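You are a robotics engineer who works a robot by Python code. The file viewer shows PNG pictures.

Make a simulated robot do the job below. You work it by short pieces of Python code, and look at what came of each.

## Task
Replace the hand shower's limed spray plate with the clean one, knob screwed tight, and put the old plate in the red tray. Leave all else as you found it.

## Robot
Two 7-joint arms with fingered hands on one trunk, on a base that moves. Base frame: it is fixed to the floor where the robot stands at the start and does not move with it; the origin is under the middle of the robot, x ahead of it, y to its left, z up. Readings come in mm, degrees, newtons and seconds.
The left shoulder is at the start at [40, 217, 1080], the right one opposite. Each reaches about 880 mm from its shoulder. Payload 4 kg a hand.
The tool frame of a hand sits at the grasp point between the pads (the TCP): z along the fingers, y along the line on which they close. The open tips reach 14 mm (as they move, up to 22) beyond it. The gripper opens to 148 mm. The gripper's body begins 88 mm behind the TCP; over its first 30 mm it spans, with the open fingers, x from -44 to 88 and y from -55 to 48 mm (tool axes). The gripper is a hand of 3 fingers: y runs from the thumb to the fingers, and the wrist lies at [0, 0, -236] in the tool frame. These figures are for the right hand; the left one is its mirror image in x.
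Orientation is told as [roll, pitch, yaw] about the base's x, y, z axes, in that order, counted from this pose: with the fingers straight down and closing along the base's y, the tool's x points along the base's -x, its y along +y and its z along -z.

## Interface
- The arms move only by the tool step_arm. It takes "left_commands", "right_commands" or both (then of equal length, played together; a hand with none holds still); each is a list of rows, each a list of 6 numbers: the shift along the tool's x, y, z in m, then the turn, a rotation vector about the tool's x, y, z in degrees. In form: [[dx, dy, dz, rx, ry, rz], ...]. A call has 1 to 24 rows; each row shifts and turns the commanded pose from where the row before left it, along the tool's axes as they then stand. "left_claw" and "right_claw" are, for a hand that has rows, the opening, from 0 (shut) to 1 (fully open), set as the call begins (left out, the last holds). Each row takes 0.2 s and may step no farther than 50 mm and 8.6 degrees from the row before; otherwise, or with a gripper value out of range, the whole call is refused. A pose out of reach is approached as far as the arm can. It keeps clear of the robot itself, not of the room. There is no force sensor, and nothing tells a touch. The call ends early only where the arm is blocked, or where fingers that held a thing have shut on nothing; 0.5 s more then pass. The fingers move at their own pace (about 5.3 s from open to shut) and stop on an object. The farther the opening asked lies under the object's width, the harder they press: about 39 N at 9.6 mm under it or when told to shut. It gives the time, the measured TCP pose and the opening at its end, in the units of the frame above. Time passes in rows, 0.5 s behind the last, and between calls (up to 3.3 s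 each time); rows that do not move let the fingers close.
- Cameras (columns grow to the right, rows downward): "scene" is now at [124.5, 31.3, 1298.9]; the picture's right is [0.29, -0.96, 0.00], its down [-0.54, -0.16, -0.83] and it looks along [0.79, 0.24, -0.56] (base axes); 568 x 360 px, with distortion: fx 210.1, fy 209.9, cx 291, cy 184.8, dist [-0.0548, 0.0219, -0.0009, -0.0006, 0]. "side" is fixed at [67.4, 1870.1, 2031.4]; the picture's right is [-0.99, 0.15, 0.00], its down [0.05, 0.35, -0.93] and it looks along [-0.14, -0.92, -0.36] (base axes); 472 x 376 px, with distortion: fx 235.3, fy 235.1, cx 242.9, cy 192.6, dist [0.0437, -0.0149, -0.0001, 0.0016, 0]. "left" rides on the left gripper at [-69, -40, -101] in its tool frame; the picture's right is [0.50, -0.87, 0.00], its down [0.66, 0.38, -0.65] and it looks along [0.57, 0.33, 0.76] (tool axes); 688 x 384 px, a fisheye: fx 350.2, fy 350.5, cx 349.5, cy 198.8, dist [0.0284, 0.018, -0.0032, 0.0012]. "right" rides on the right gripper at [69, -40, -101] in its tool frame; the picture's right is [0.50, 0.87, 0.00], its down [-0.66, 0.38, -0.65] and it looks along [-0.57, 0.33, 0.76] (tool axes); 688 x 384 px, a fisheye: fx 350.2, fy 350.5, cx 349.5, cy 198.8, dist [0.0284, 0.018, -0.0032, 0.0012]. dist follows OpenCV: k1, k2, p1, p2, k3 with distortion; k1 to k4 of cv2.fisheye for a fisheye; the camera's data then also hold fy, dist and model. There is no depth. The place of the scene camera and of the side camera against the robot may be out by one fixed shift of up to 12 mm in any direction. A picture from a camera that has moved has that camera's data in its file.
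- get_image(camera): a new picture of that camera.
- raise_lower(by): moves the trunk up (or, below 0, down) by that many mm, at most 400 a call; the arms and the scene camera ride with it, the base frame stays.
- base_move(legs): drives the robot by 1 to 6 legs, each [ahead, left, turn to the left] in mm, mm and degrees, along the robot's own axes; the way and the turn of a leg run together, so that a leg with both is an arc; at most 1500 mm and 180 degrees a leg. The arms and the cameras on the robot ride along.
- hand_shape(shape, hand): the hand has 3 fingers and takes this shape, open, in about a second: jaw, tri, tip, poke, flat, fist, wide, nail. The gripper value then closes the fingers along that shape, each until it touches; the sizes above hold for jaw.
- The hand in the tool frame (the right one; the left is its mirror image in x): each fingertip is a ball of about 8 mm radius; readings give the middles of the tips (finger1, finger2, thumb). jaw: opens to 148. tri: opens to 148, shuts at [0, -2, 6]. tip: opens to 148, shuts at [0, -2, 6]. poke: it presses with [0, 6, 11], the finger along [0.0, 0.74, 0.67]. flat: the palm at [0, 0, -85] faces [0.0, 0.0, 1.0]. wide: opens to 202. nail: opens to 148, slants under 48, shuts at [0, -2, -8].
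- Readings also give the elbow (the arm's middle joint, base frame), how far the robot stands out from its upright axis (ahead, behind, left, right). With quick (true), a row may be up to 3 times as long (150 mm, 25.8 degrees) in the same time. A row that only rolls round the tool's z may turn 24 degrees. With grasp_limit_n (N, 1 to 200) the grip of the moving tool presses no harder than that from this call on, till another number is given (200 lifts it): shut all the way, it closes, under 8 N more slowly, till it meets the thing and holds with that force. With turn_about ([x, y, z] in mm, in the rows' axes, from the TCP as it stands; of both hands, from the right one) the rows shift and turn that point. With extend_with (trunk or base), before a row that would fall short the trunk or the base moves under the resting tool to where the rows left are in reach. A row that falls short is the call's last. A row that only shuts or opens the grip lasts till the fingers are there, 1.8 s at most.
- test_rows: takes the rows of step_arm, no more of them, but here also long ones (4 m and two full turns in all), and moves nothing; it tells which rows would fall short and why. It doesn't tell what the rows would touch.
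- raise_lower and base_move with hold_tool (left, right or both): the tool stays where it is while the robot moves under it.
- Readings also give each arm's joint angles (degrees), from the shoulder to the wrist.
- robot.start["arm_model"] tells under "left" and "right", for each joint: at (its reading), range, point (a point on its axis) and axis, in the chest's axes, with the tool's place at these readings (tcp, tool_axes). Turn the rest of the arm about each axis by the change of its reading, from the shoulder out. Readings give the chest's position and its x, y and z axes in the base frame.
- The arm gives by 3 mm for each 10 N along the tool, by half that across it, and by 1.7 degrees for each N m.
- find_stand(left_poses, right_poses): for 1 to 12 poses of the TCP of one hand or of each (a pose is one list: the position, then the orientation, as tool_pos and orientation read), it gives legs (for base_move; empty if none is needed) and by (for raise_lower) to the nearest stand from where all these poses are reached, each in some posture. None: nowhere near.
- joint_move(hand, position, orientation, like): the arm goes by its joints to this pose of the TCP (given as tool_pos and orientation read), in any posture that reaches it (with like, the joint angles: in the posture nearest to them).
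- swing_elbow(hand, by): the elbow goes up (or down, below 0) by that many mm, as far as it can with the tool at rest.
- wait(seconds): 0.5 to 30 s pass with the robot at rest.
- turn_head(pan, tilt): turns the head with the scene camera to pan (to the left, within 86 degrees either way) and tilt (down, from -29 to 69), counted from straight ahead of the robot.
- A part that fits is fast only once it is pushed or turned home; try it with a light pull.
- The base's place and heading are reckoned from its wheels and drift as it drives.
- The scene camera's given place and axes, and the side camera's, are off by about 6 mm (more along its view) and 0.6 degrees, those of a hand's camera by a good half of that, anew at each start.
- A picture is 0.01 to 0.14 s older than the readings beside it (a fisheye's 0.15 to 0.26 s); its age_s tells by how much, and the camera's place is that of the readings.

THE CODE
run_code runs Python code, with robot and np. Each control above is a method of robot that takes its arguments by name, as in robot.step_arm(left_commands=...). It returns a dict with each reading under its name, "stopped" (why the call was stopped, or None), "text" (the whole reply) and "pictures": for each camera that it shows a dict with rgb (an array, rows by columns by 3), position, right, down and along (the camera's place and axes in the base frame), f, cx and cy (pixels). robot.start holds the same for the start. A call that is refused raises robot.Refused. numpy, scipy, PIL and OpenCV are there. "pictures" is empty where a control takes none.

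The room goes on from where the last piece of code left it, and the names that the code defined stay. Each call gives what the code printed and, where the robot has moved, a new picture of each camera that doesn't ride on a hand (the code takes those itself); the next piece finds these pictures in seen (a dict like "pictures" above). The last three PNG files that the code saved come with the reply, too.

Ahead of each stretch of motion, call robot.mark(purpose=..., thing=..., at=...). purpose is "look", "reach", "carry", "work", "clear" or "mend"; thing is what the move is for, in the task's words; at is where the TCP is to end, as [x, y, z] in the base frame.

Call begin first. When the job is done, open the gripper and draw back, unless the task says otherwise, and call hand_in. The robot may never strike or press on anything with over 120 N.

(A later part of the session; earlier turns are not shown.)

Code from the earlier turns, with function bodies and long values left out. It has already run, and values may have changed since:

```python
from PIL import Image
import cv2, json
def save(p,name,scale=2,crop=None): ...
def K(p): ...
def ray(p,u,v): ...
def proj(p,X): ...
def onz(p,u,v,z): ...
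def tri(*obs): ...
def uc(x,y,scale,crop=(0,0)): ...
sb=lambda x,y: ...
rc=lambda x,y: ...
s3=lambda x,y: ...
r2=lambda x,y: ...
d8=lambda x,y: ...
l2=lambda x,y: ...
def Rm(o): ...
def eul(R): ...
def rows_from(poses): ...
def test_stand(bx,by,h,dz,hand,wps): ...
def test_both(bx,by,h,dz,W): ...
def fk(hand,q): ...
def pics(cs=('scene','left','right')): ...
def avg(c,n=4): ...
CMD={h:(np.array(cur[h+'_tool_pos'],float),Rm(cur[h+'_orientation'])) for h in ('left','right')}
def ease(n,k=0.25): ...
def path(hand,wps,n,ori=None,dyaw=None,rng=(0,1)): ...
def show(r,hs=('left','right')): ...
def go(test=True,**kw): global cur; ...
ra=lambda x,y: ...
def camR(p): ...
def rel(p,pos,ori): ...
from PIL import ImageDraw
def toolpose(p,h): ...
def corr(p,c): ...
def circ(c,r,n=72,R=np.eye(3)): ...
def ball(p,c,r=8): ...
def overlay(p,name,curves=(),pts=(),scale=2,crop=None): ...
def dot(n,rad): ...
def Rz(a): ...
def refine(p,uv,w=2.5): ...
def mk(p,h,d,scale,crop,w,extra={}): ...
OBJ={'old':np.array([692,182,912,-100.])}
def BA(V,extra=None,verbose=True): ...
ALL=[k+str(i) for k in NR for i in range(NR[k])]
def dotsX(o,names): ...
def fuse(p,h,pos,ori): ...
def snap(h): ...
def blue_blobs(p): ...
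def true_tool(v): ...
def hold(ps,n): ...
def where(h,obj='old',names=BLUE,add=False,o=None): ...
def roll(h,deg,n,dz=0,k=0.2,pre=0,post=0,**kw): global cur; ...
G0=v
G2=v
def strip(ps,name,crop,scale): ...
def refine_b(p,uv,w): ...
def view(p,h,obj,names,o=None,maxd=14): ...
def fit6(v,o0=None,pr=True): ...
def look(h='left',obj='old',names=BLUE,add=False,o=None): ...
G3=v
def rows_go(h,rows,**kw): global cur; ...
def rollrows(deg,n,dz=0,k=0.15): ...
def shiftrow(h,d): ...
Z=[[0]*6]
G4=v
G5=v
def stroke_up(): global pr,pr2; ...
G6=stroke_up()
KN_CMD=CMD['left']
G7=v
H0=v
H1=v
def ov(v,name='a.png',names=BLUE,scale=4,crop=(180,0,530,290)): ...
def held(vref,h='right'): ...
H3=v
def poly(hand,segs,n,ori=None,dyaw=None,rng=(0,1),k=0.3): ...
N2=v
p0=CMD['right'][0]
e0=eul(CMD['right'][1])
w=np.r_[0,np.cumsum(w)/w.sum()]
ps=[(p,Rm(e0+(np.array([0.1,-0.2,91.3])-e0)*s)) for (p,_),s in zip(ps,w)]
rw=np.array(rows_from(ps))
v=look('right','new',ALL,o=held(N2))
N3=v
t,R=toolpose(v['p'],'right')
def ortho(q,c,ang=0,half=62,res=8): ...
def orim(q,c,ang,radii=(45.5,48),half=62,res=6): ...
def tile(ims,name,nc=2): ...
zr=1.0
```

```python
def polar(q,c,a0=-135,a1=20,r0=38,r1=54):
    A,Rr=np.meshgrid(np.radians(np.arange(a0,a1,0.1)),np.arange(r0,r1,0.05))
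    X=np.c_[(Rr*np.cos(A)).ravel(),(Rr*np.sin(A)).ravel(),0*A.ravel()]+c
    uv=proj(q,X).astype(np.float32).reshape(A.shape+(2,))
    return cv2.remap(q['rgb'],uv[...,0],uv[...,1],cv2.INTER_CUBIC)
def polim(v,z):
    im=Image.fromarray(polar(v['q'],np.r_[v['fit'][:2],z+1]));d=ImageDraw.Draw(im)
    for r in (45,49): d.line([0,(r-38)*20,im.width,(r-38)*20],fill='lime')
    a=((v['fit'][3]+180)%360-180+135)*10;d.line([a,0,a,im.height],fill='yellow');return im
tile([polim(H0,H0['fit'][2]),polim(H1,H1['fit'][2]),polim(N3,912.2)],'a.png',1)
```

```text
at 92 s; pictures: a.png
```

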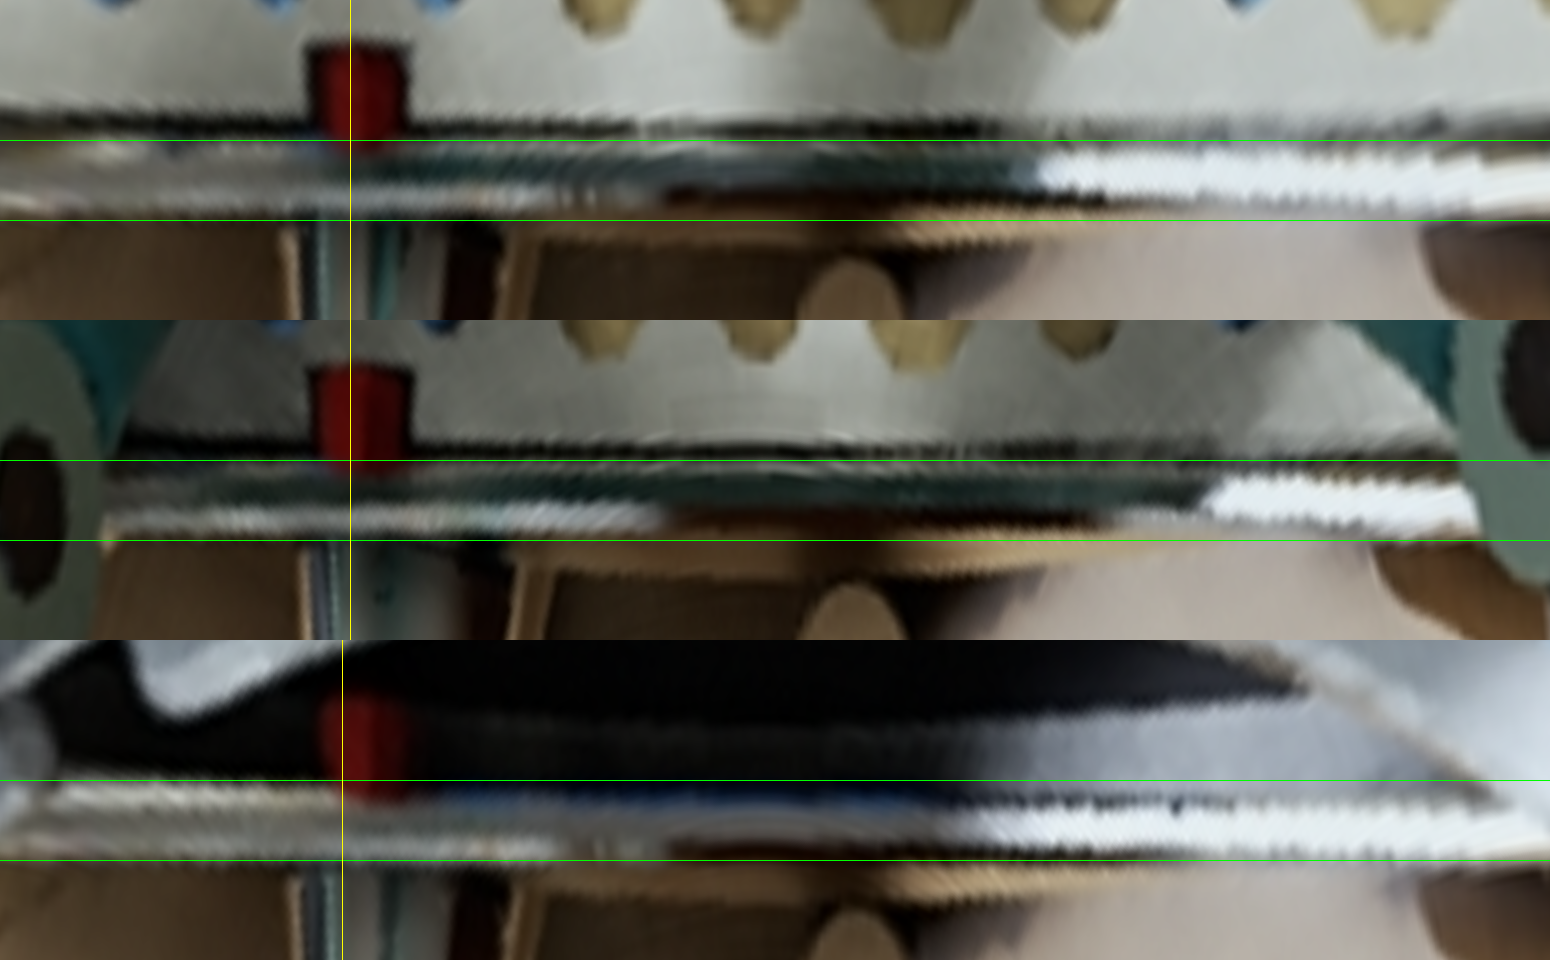

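```python
p0=CMD['right'][0]
r=go(right=path('right',[p0+[0.2,-0.4,-3],p0+[0.2,-0.4,-26]],6,[0.15,-0.2,92.4],rng=(0,0.6)))
v=look('right','new',ALL,o=held(N3));N4=v;ov(v,names=ALL)
tile([polim(H1,H1['fit'][2]),polim(N4,912.2)],'b.png',1)
```

```text
t 93.9 stopped None chest [173.8, 186.9, 1158.1]
right [692.7, 177.0, 942.5] [-0.1, -0.1, 92.2] cmd [692.9 176.9 941. ] [ 0.15 -0.2  92.4 ] open 31.3 [[17.7, 10.0, 4.4], [-18.4, 9.1, 5.7], [0.4, -20.7, 5.0]] q [95.1, 25.0, -93.5, 94.3, -119.8, 106.7, 42.5]
30 4dof [693.39 176.79 928.51 259.87] [ 0.57 -0.54 13.58] 0.3 6dof [693.38 176.81 928.48 259.86   0.07   0.  ] [ 0.55 -0.52 13.61] 0.3
at 94 s; pictures: scene, side, a.png, b.png
```

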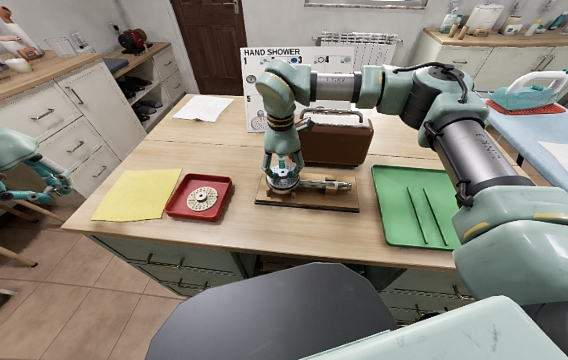

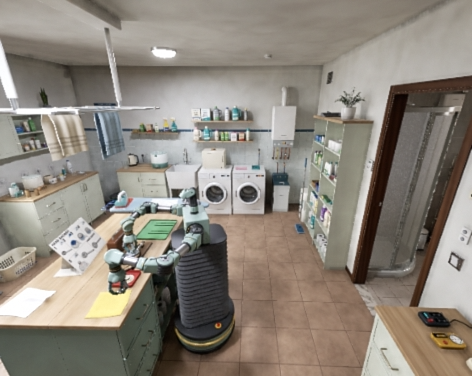

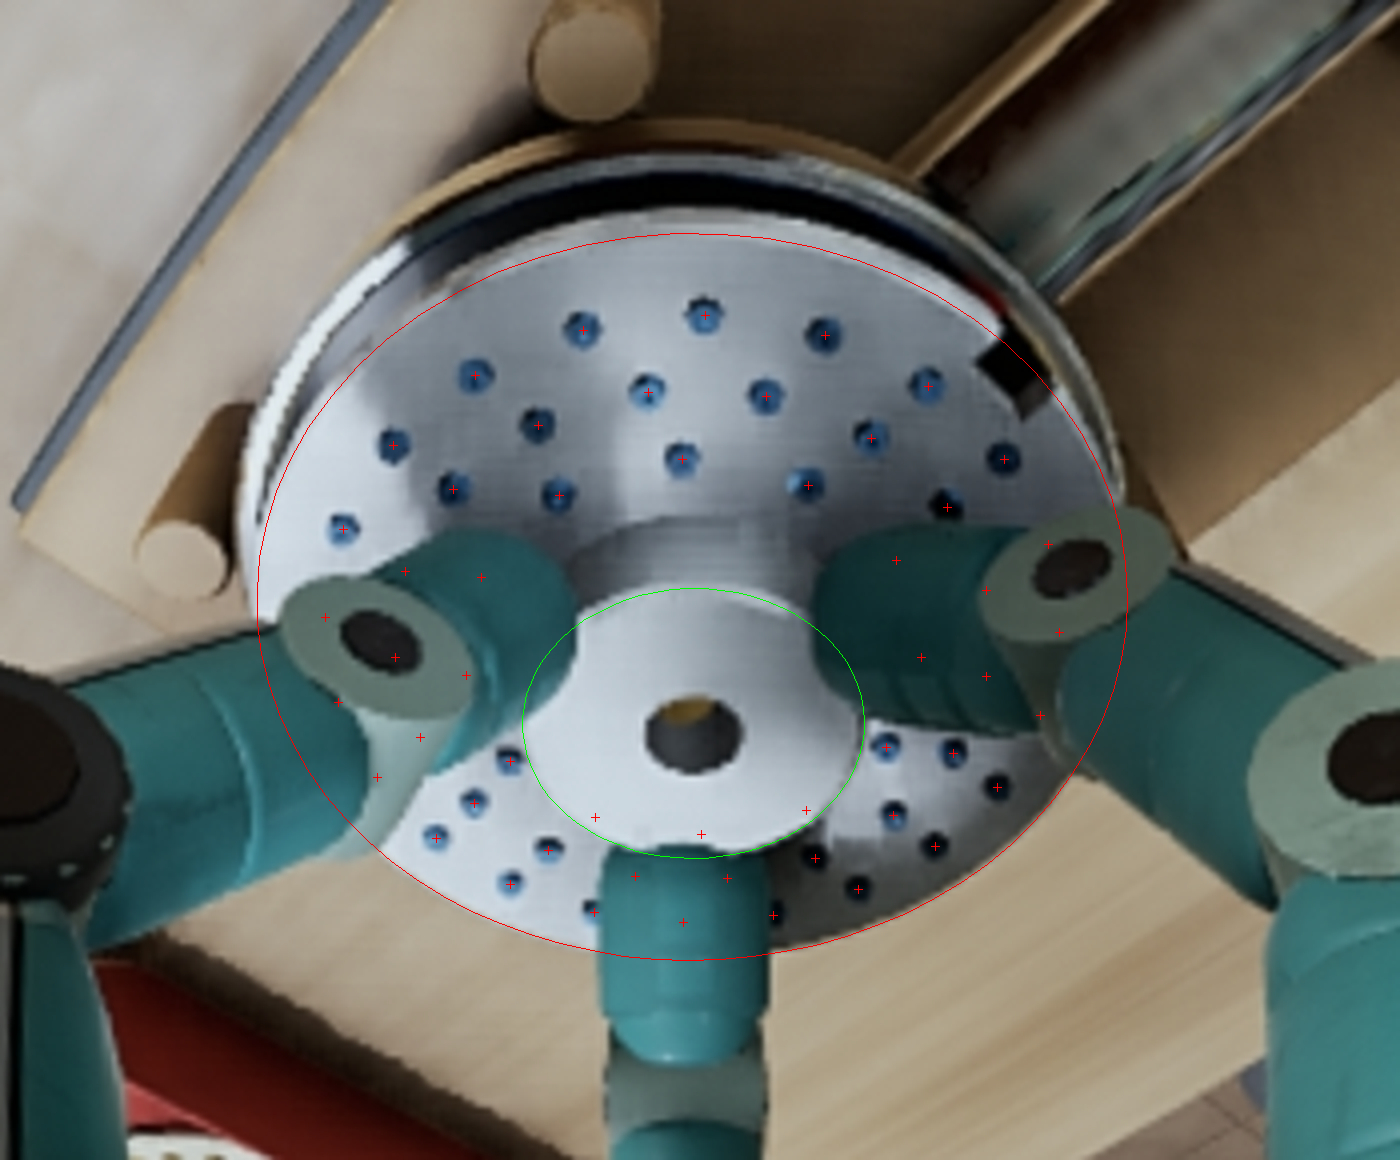

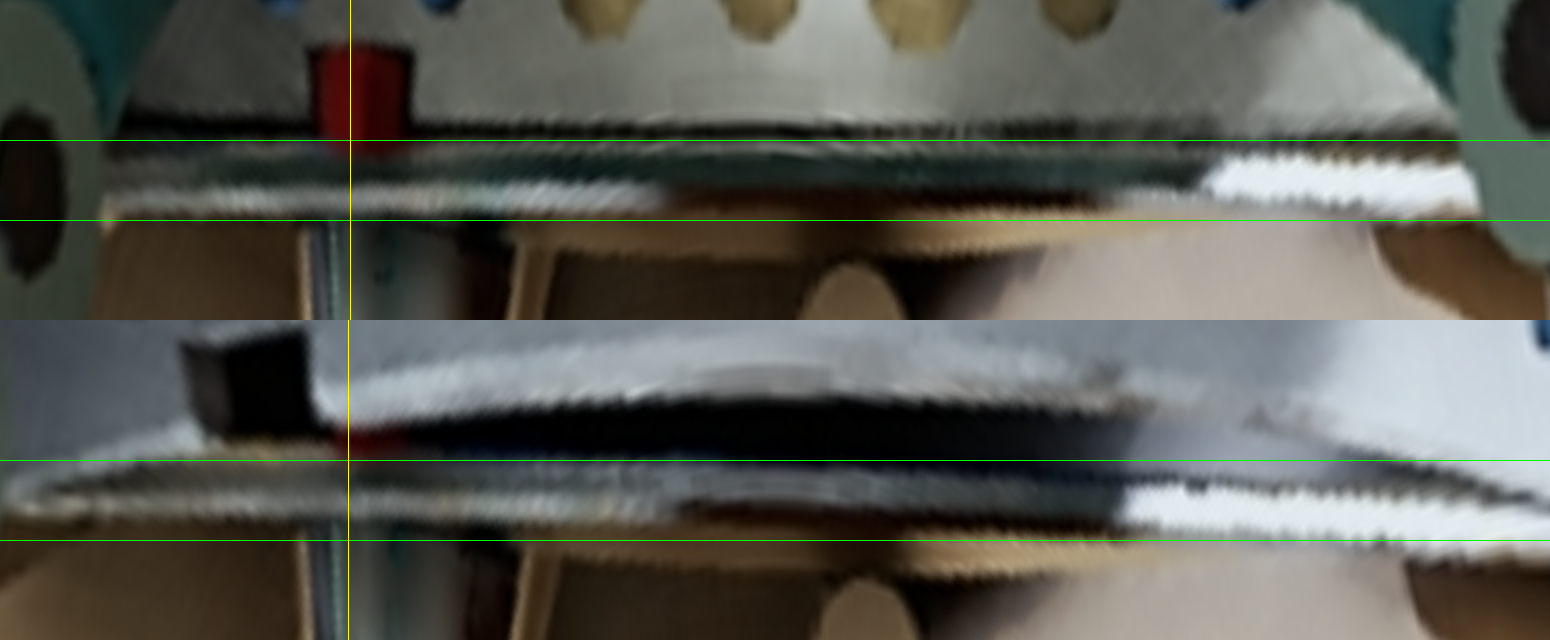

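```python
p0=CMD['right'][0]
r=go(right=path('right',[p0+[0.7,0.4,-3],p0+[0.7,0.4,-18.5]],6,[0.15,-0.2,92.7],rng=(0,0.4)))
v=look('right','new',ALL,o=held(N4));N5=v;ov(v,names=ALL)
tile([polim(H1,H1['fit'][2]),polim(N5,N5['fit'][2])],'b.png',1)
tile([orim(H1['q'],H1['fit'][:3]+[0,0,1],H1['fit'][3]),orim(N5['q'],N5['fit'][:3]+[0,0,1],N5['fit'][3])],'c.png')
```

```text
t 95.6 stopped None chest [171.6, 187.5, 1157.0]
right [694.1, 178.3, 925.8] [-0.3, -0.2, 92.8] cmd [693.6 177.3 922.5] [ 0.15 -0.2  92.7 ] open 31.1 [[19.4, 9.6, 5.5], [-18.4, 9.1, 5.7], [0.4, -20.7, 5.0]] q [93.3, 25.1, -94.0, 94.1, -120.7, 105.0, 42.6]
29 4dof [694.59 177.53 911.8  260.33] [ 0.6 -0.5 13. ] 0.21 6dof [694.52 177.62 911.63 260.32   0.3    0.08] [ 0.5  -0.43 13.16] 0.17
at 96 s; pictures: scene, side, a.png, b.png, c.png
```

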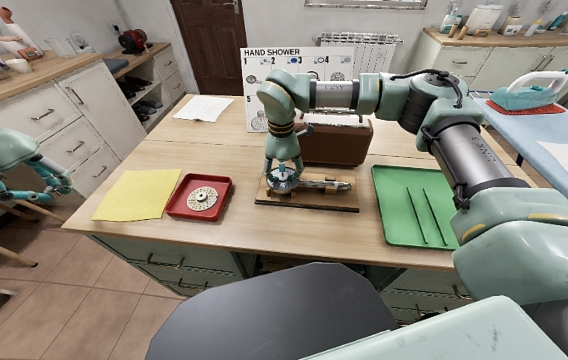

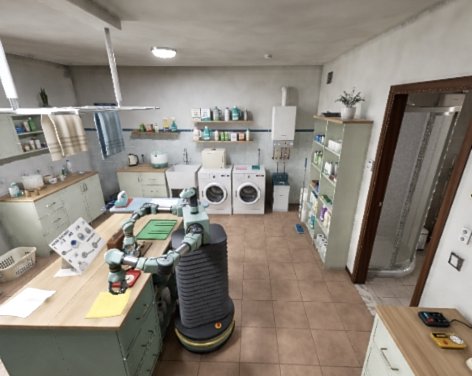

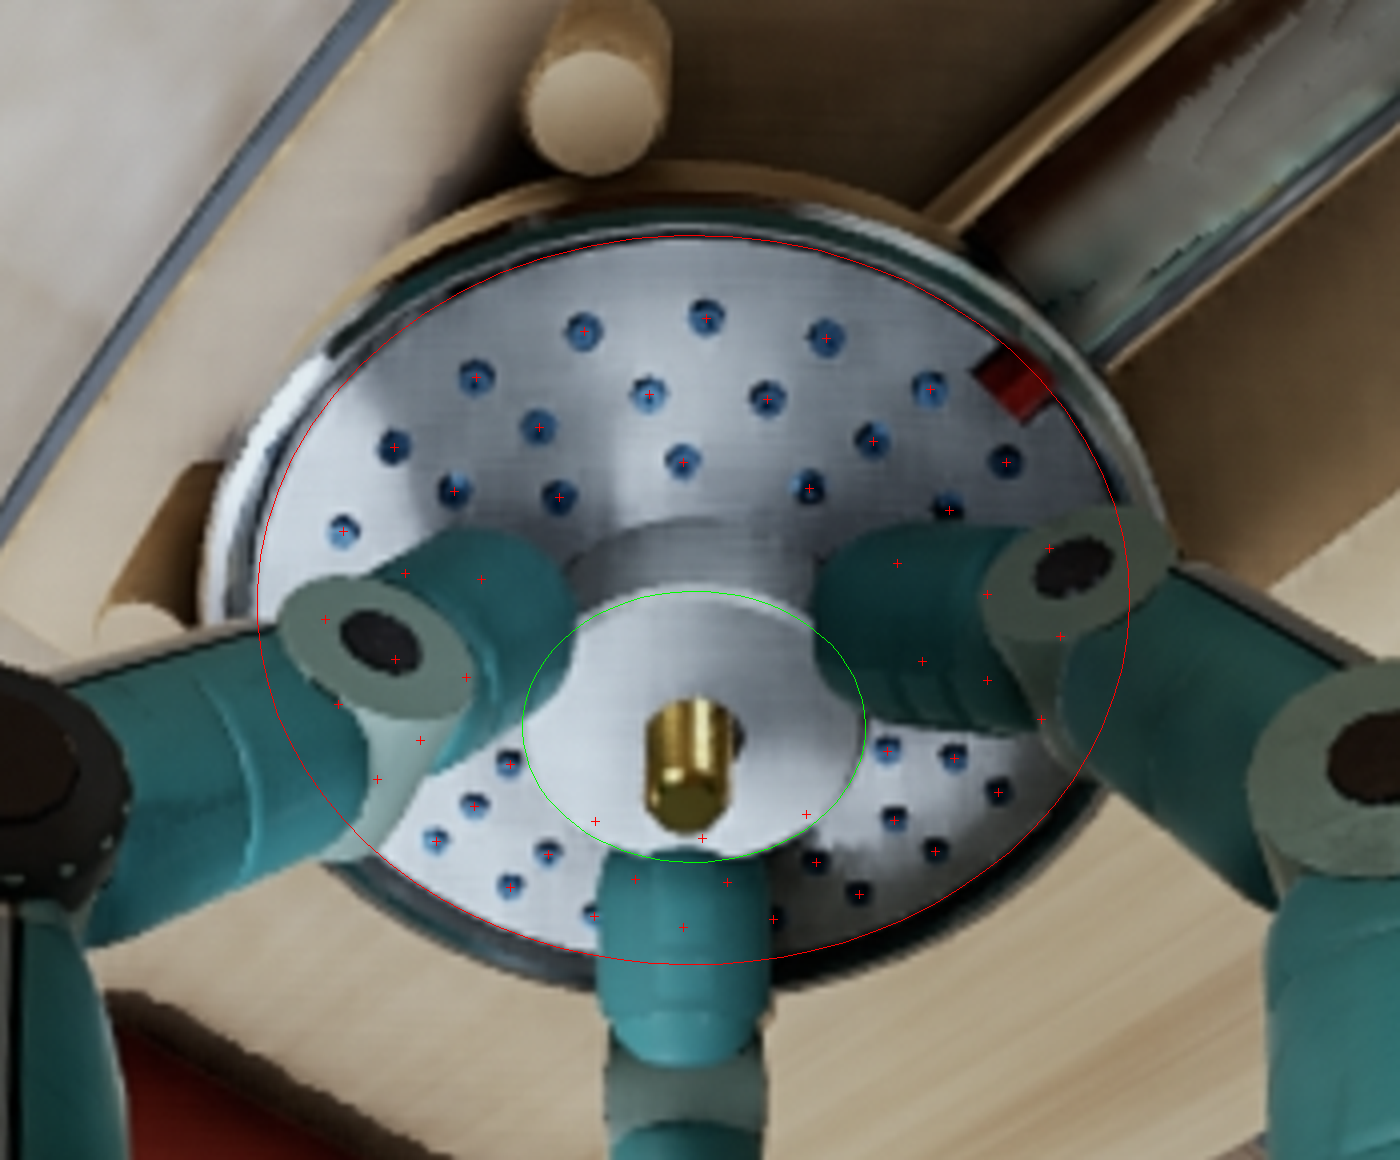

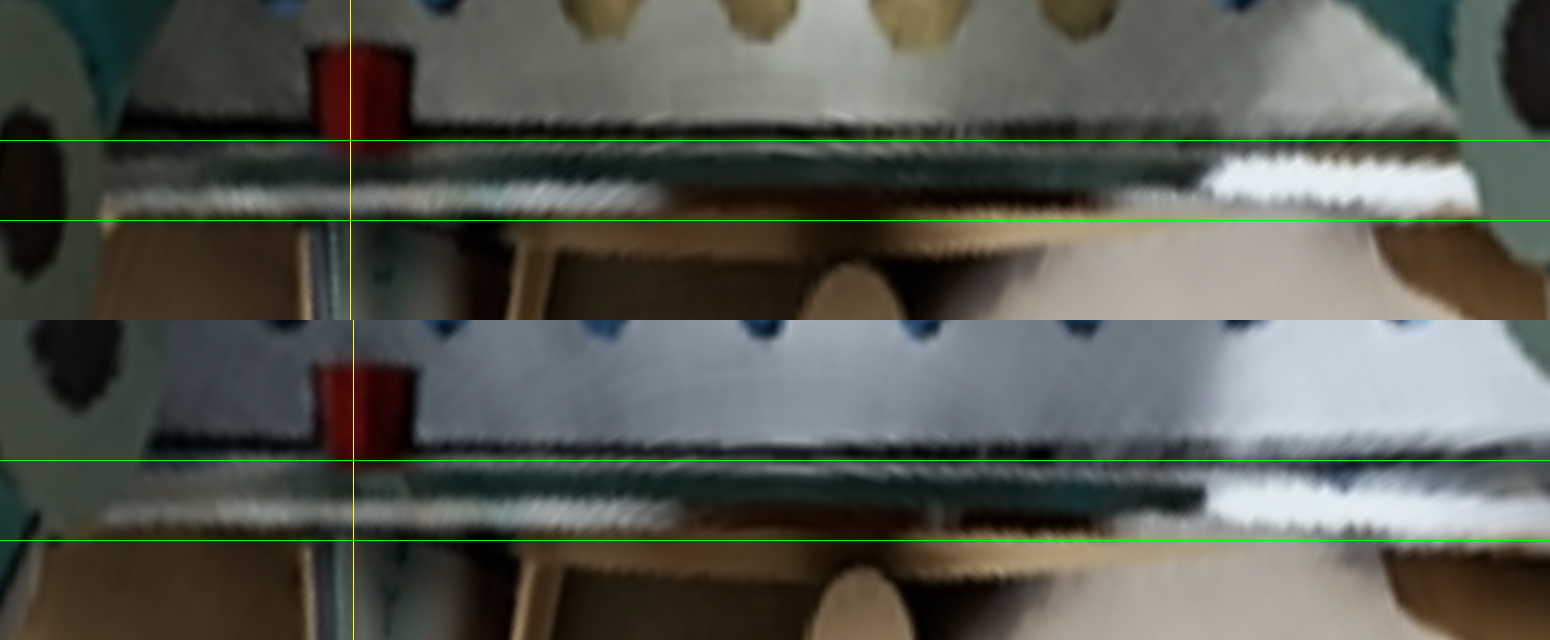

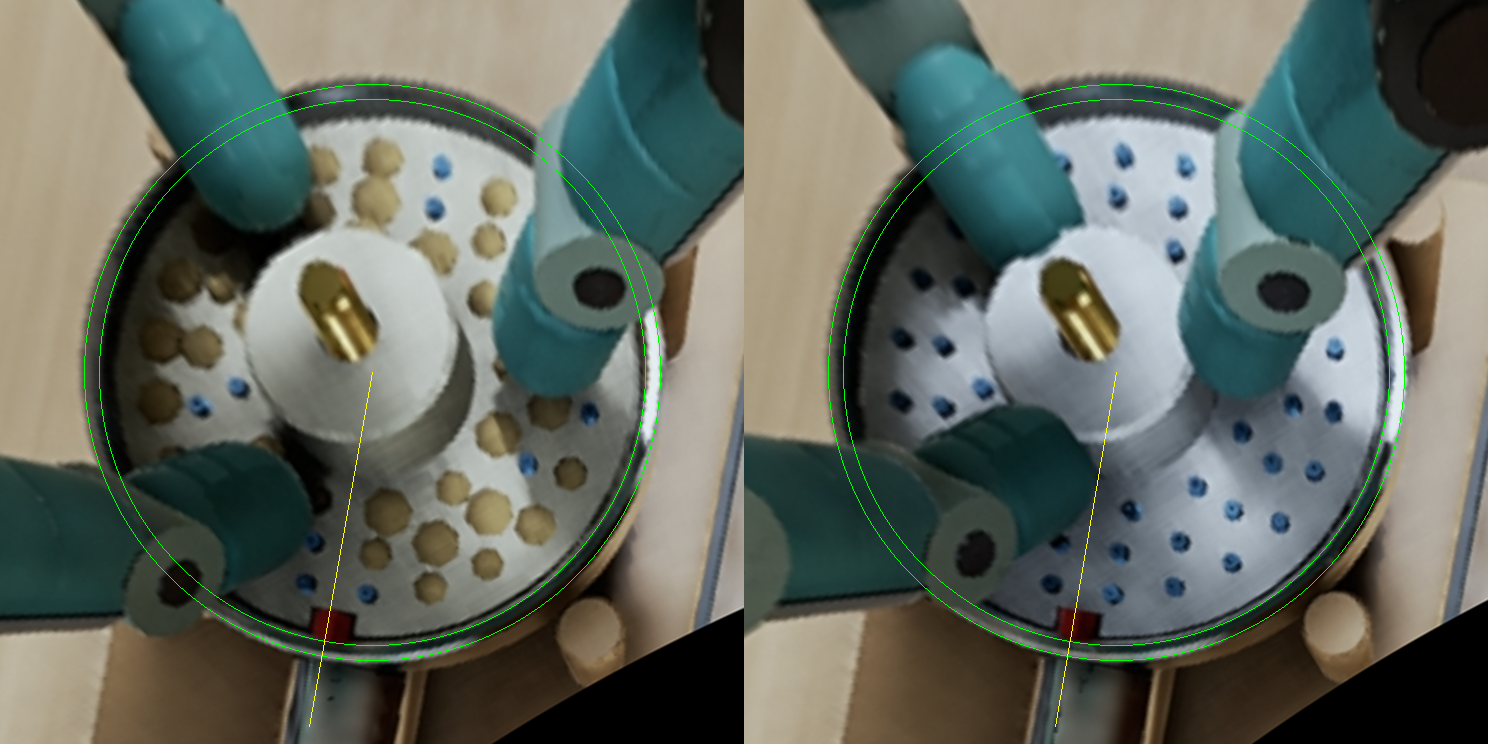

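```python
robot.mark(purpose='clear',thing='clean spray plate',at=[694,178,935])
r=rows_go('right',shiftrow('right',[0,0,1.2])+Z+shiftrow('right',[0,0,1.5])+shiftrow('right',[0,0,6]),right_claw=56/148)
OBJ['new']=np.array([694.5,177.5,911.8,-99.7])
v=look('right','new',ALL);N6=v
assert r['stopped'] is None and abs(v['fit'][2]-912)<2.5
robot.mark(purpose='carry',thing='knob back onto the stud',at=[694,178,942])
p0=CMD['right'][0];k0=KN_CMD[0]+[1,0,0]
psr=path('right',[p0+[0,0,70],(660,60,1020),(623,-56,1005)],12,[0,0,70])
psl=path('left',[(680,330,1050),k0+[0,0,90],k0+[0,0,15]],18,[0,0,-130])
print(min(np.linalg.norm(a[0][:2]-b[0][:2]) for a,b in zip(hold(psr,6),psl)))
r=go(right=hold(psr,6),left=psl,right_claw=1.0)
v=look('left','new',ALL);K0=v;ov(v,names=ALL)
pr=snap('right');save(pr,'b.png',7,(160,225,340,384))
strip([G6['p'],G7['p'],K0['p']],'c.png',(305,95,400,215),5)
```

```text
t 96.9 stopped None chest [172.8, 187.2, 1157.1]
right [692.3, 176.0, 933.0] [-0.1, -0.1, 92.7] cmd [693.6 177.3 931.2] [ 0.15 -0.2  92.7 ] open 55.0 [[30.0, 16.6, 5.4], [-30.7, 18.0, 6.6], [-0.3, -36.0, 5.5]] q [94.2, 25.1, -93.9, 94.1, -120.1, 105.8, 42.2]
41 4dof [694.22 177.01 913.03 -99.84] [-0.37 -0.91 19.37] 0.18 6dof [694.2  177.04 912.97 -99.81   0.02   0.17] [-0.41 -0.89 19.43] 0.17
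243.65549449991886
t 102.0 stopped None chest [174.5, 183.2, 1158.7]
left [693.7, 177.7, 954.4] [-0.4, -0.2, -130.2] cmd [696.2 176.4 956.6] [   0.    0. -130.] open 28.6 [[-16.0, 10.0, 4.0], [17.7, 9.5, 3.7], [0.8, -19.5, 3.8]] q [87.9, -4.0, -79.4, 69.3, -138.6, 123.5, 160.1]
right [619.9, -55.8, 1006.5] [-0.2, 0.1, 70.0] cmd [ 623.  -56. 1005.] [ 0.  0. 70.] open 145.7 [[70.9, 40.2, 4.3], [-70.7, 41.2, 5.8], [-0.3, -82.2, 6.3]] q [106.0, 62.4, -93.2, 119.9, -118.2, 117.9, 47.6]
25 4dof [693.03 179.12 912.38 -99.67] [ 0.92 -0.95 42.44] 0.14 6dof [693.05 179.11 912.41 -99.79  -0.32  -0.32] [ 0.92 -0.92 42.41] 0.12
at 102 s; pictures: scene, side, a.png, b.png, c.png
```

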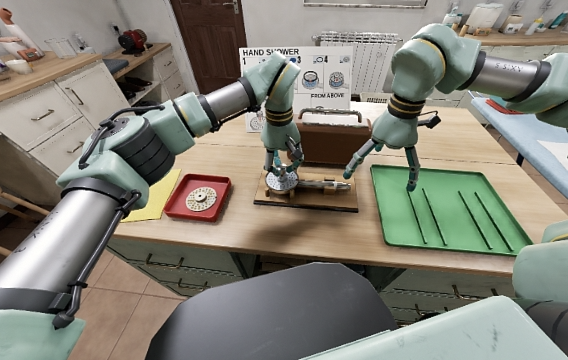

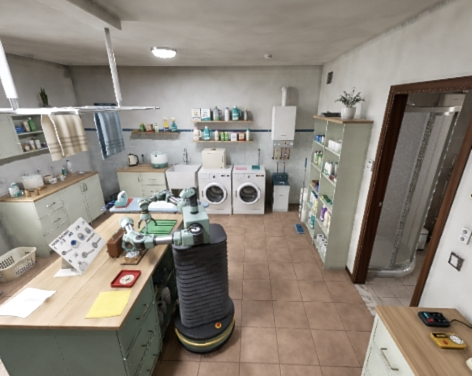

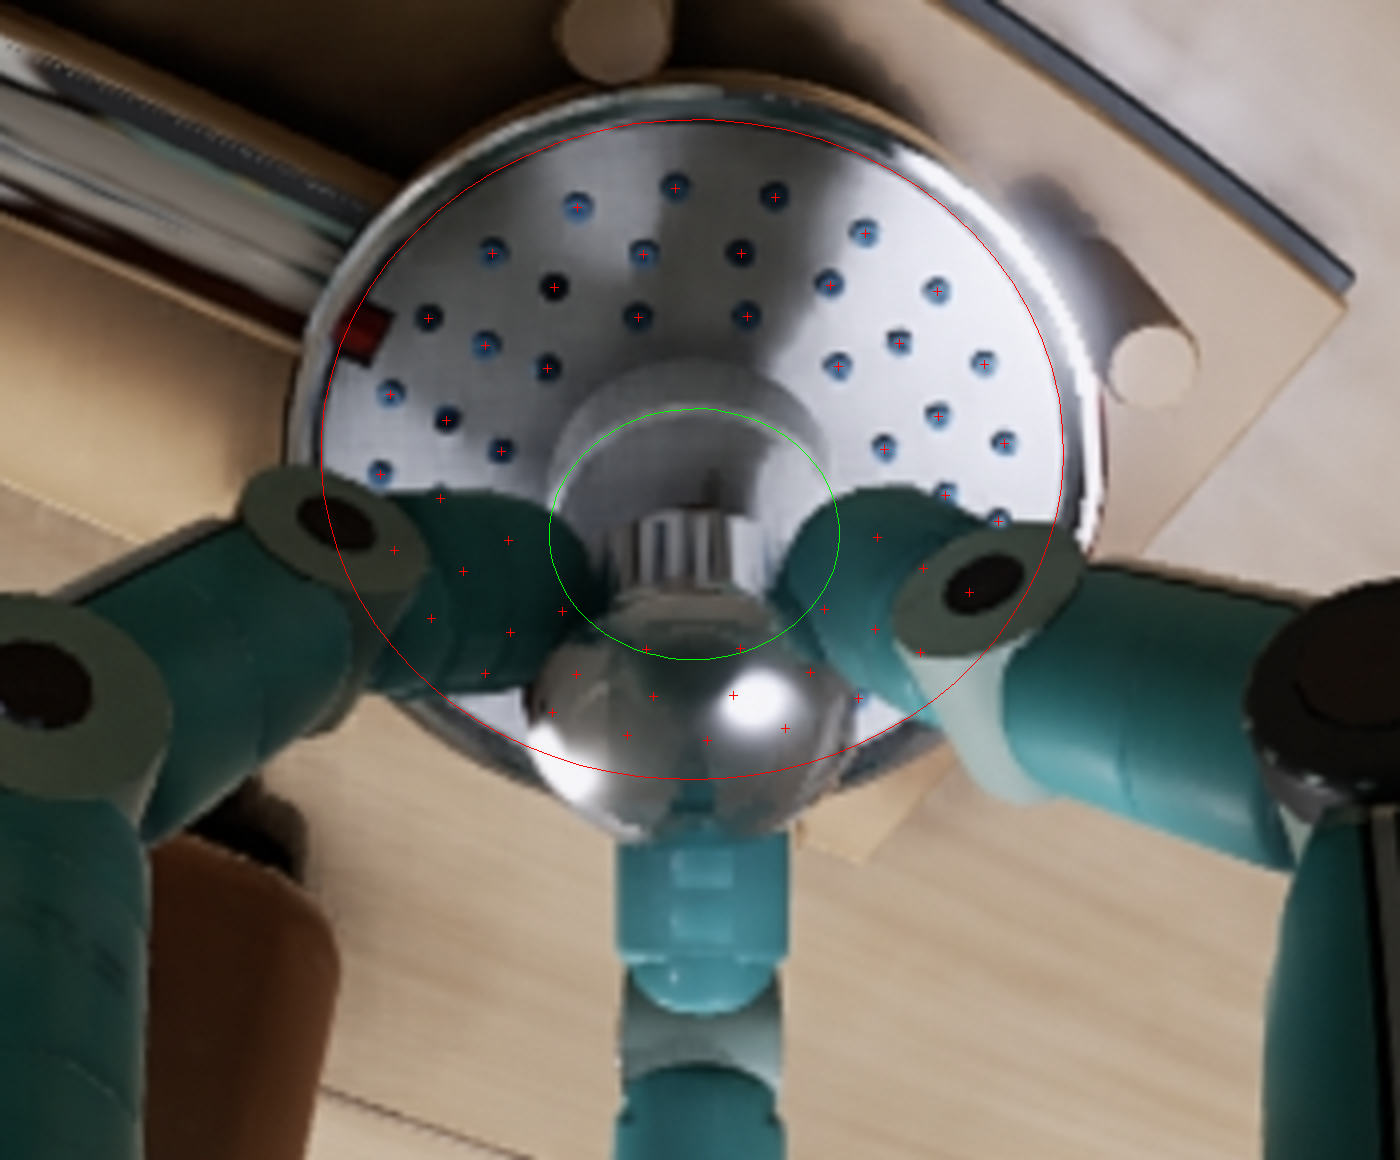

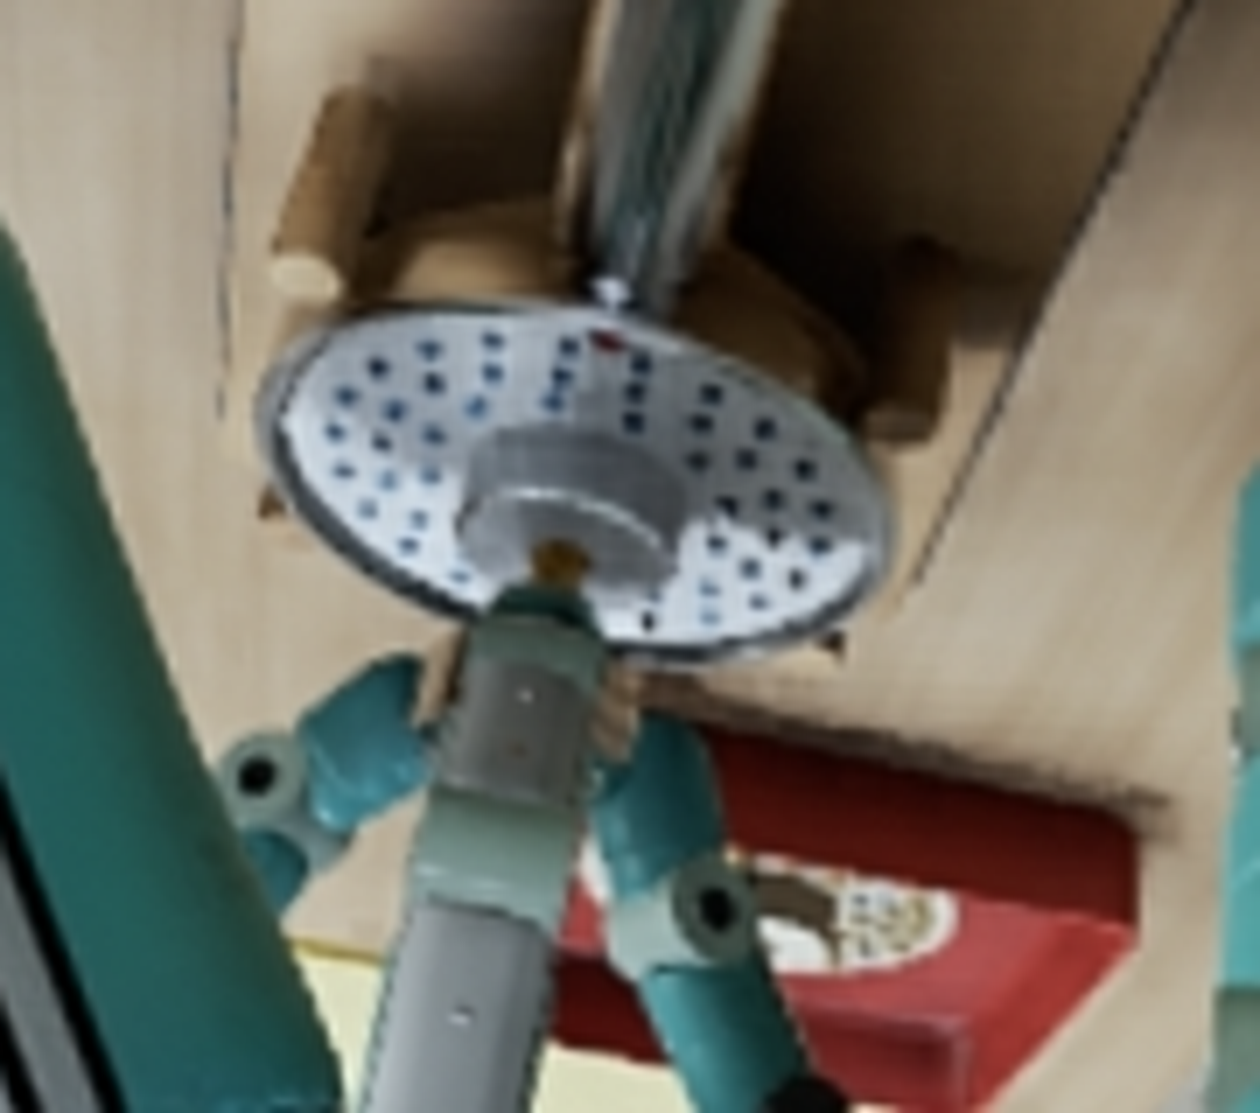

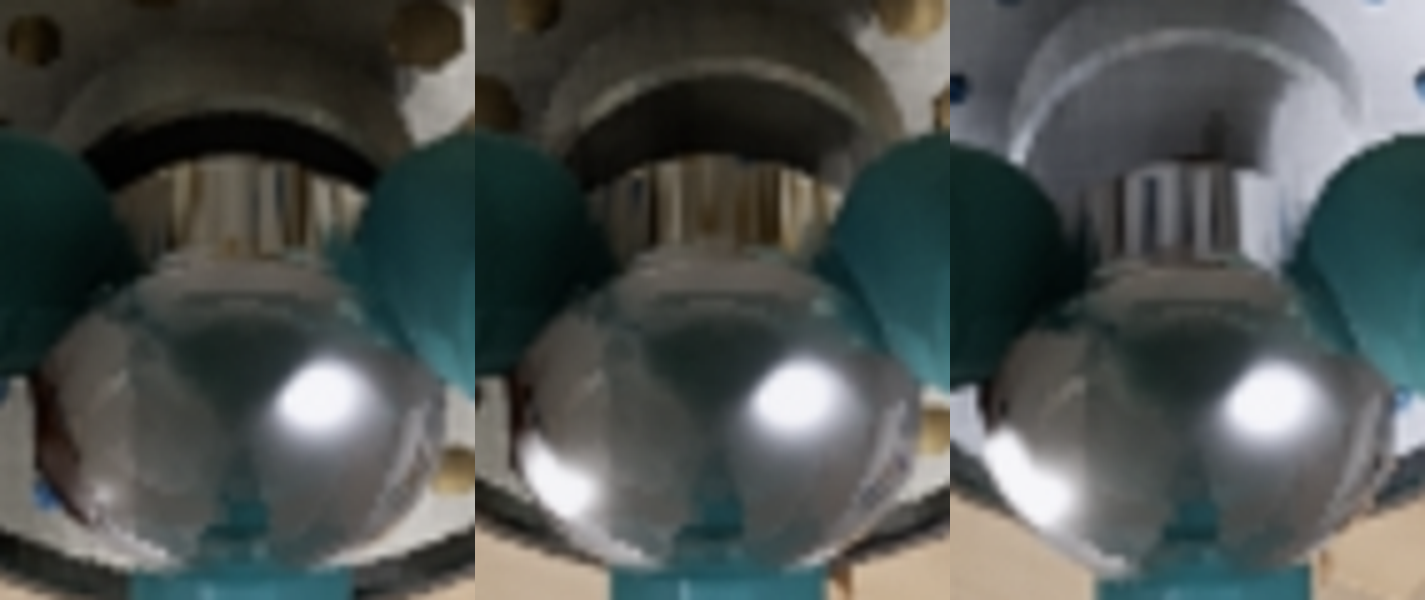

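```python
def intool(v):
    f=fit6(v,v['fit'][:4]);t,R=toolpose(v['p'],v['h']);return R.T@(f[:3]-t)
for g in (G0,G2,G3,G4,G5): intool(g)
a=intool(G6);b=intool(K0);t,R=toolpose(K0['p'],'left');print(R@(b-a))
```

```text
7 4dof [ 694.03  177.32  912.17 -100.39] [-0.09 -0.69 23.9 ] 0.14 6dof [ 694.07  177.58  911.72 -100.31    0.55    0.03] [ 0.15 -0.61 24.35] 0.1
10 4dof [693.92 178.52 912.07 -99.6 ] [-0.07 -0.68 24.68] 0.18 6dof [693.79 178.5  912.23 -99.62  -0.17   0.53] [-0.17 -0.77 24.53] 0.1
9 4dof [ 695.62  179.54  916.09 -100.15] [-0.29 -0.47 24.62] 0.33 6dof [695.49 179.56 916.37 -99.86   1.06   0.72] [-0.36 -0.58 24.35] 0.13
10 4dof [693.65 178.93 915.12 -99.71] [-0.39 -0.35 25.63] 0.2 6dof [693.75 178.95 915.05 -99.63   0.47  -0.43] [-0.31 -0.28 25.7 ] 0.15
9 4dof [693.42 178.33 914.17 -99.88] [-0.46 -0.31 26.32] 0.11 6dof [693.45 178.34 914.15 -99.84   0.22  -0.07] [-0.43 -0.29 26.33] 0.1
9 4dof [691.85 178.2  912.66 -99.16] [-0.34 -0.68 28.33] 0.24 6dof [691.92 178.2  912.58 -99.31  -0.54  -0.67] [-0.29 -0.63 28.41] 0.13
25 4dof [693.03 179.12 912.38 -99.67] [ 0.92 -0.95 42.44] 0.14 6dof [693.05 179.11 912.41 -99.79  -0.32  -0.32] [ 0.92 -0.92 42.41] 0.12
[  0.46   1.15 -14.  ]
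at 102 s; pictures: none, as the robot has not moved
```

```python
p0=CMD['left'][0]
r=go(left=path('left',[p0+[0.4,0.8,-2],p0+[0.4,0.8,-16]],5,[0.15,0.1,-130]))
OBJ['new']=K0['fit'][:4].copy()
v=look('left','new',ALL);K1=v;ov(v,names=ALL,scale=3)
strip([G5['p'],G6['p'],K1['p']],'c.png',(305,95,400,215),5)
```

```text
t 103.4 stopped None chest [173.4, 181.6, 1158.7]
left [692.1, 178.1, 941.2] [0.1, 0.2, -130.2] cmd [696.6 177.2 940.6] [   0.15    0.1  -130.  ] open 28.6 [[-16.2, 9.5, 3.6], [16.8, 9.1, 4.9], [0.8, -19.5, 3.8]] q [86.4, -3.6, -79.6, 70.5, -139.6, 122.1, 161.3]
24 4dof [692.   178.17 911.94 -99.66] [-0.55 -0.25 29.97] 0.33 6dof [692.07 178.18 911.93 -99.74  -0.15  -0.53] [-0.5  -0.2  29.99] 0.28
at 103 s; pictures: scene, side, a.png, c.png
```

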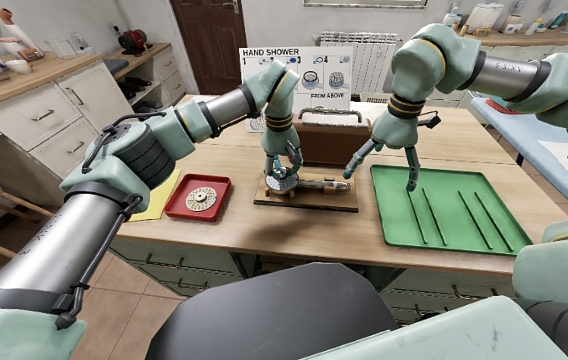

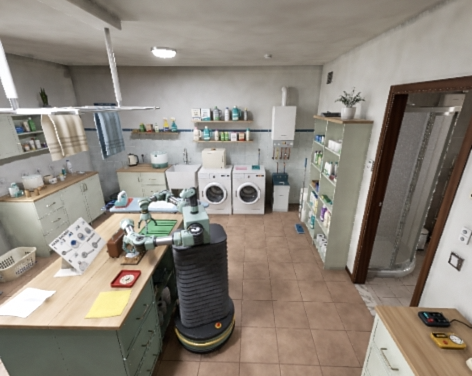

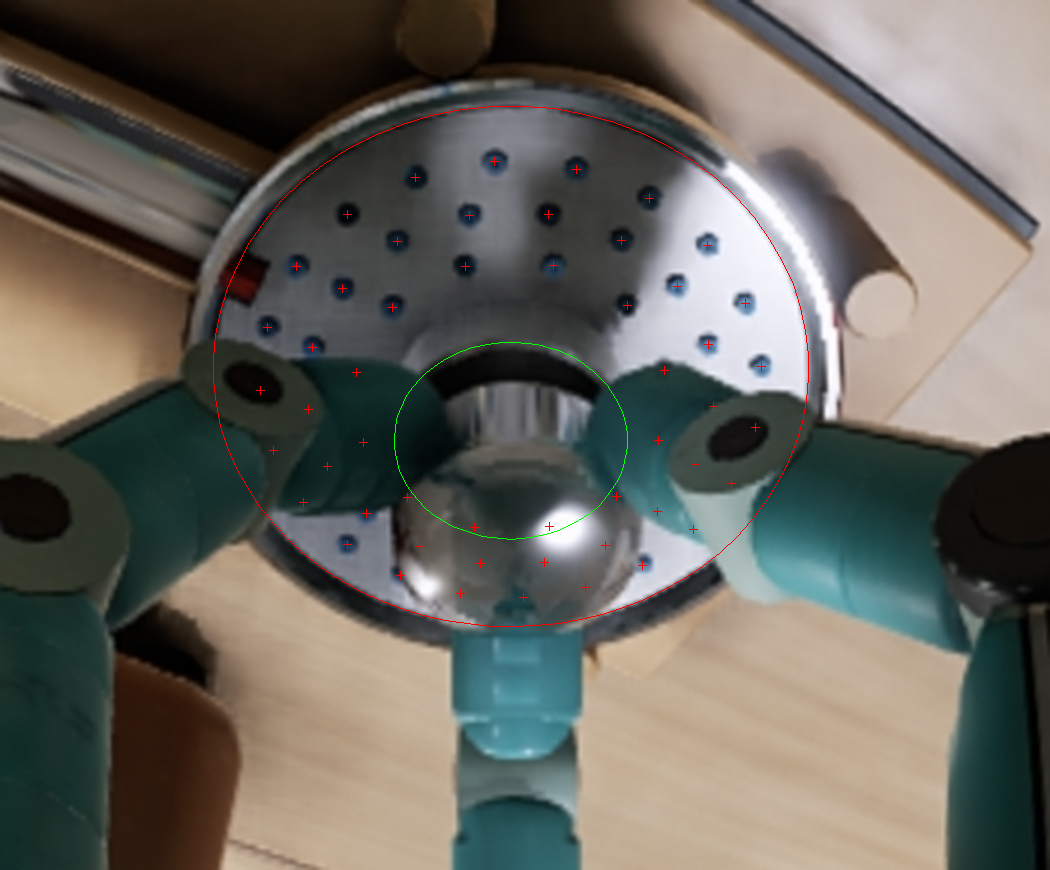

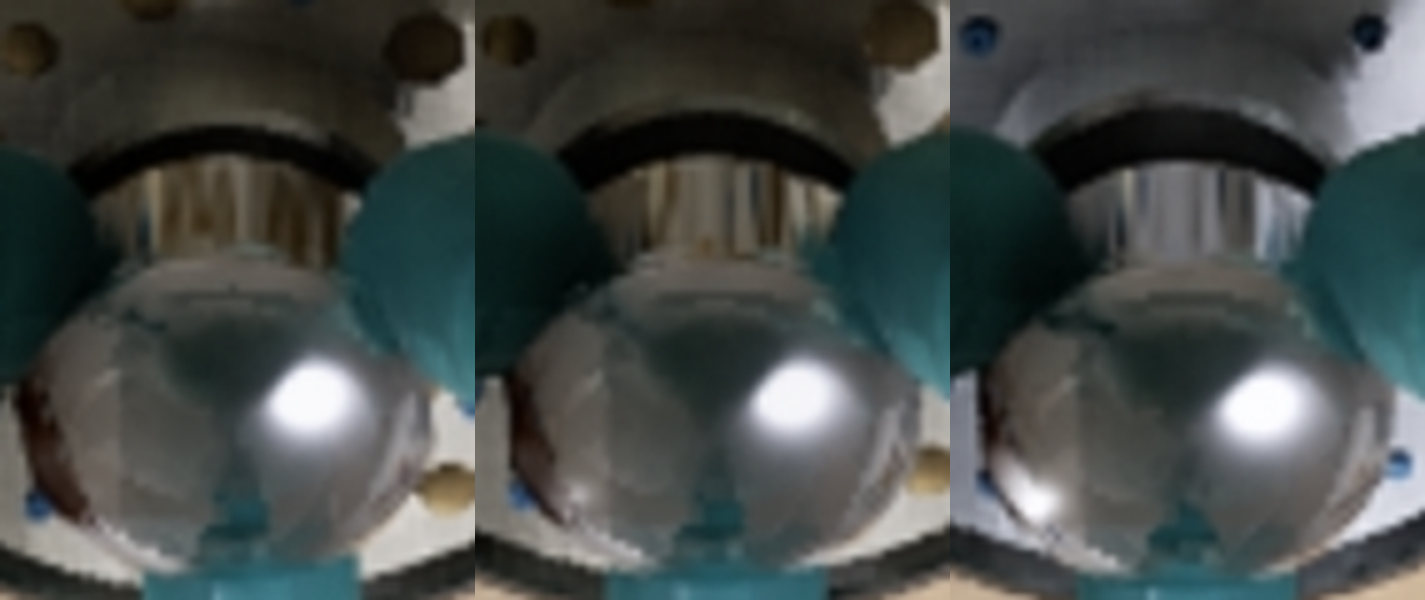

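```python
robot.mark(purpose='work',thing='knob (screw tight)',at=[694,178,936])
r=rows_go('left',rollrows(-315,20,-2.2,k=0.25))
v=look('left','new',ALL);K2=v;ov(v,names=ALL,scale=3)
strip([G0['p'],K1['p'],K2['p']],'c.png',(305,95,400,215),5)
pr=snap('right');save(pr,'b.png',7,(160,225,340,384))
```

```text
t 107.9 stopped None chest [173.2, 183.5, 1155.6]
left [694.2, 178.7, 937.8] [0.1, 0.0, -85.2] cmd [696.61 177.2  938.4 ] [  0.18  -0.04 -85.  ] open 28.3 [[-17.9, 9.1, 3.2], [17.8, 8.5, 4.1], [0.8, -19.5, 3.8]] q [102.0, -4.3, -106.2, 70.4, -101.0, 93.4, -141.5]
23 4dof [692.74 178.43 912.12 -99.6 ] [-0.8  -1.26 25.63] 0.31 6dof [692.77 178.46 912.17 -99.65   0.27  -0.42] [-0.76 -1.23 25.57] 0.31
at 108 s; pictures: scene, side, a.png, c.png, b.png
```

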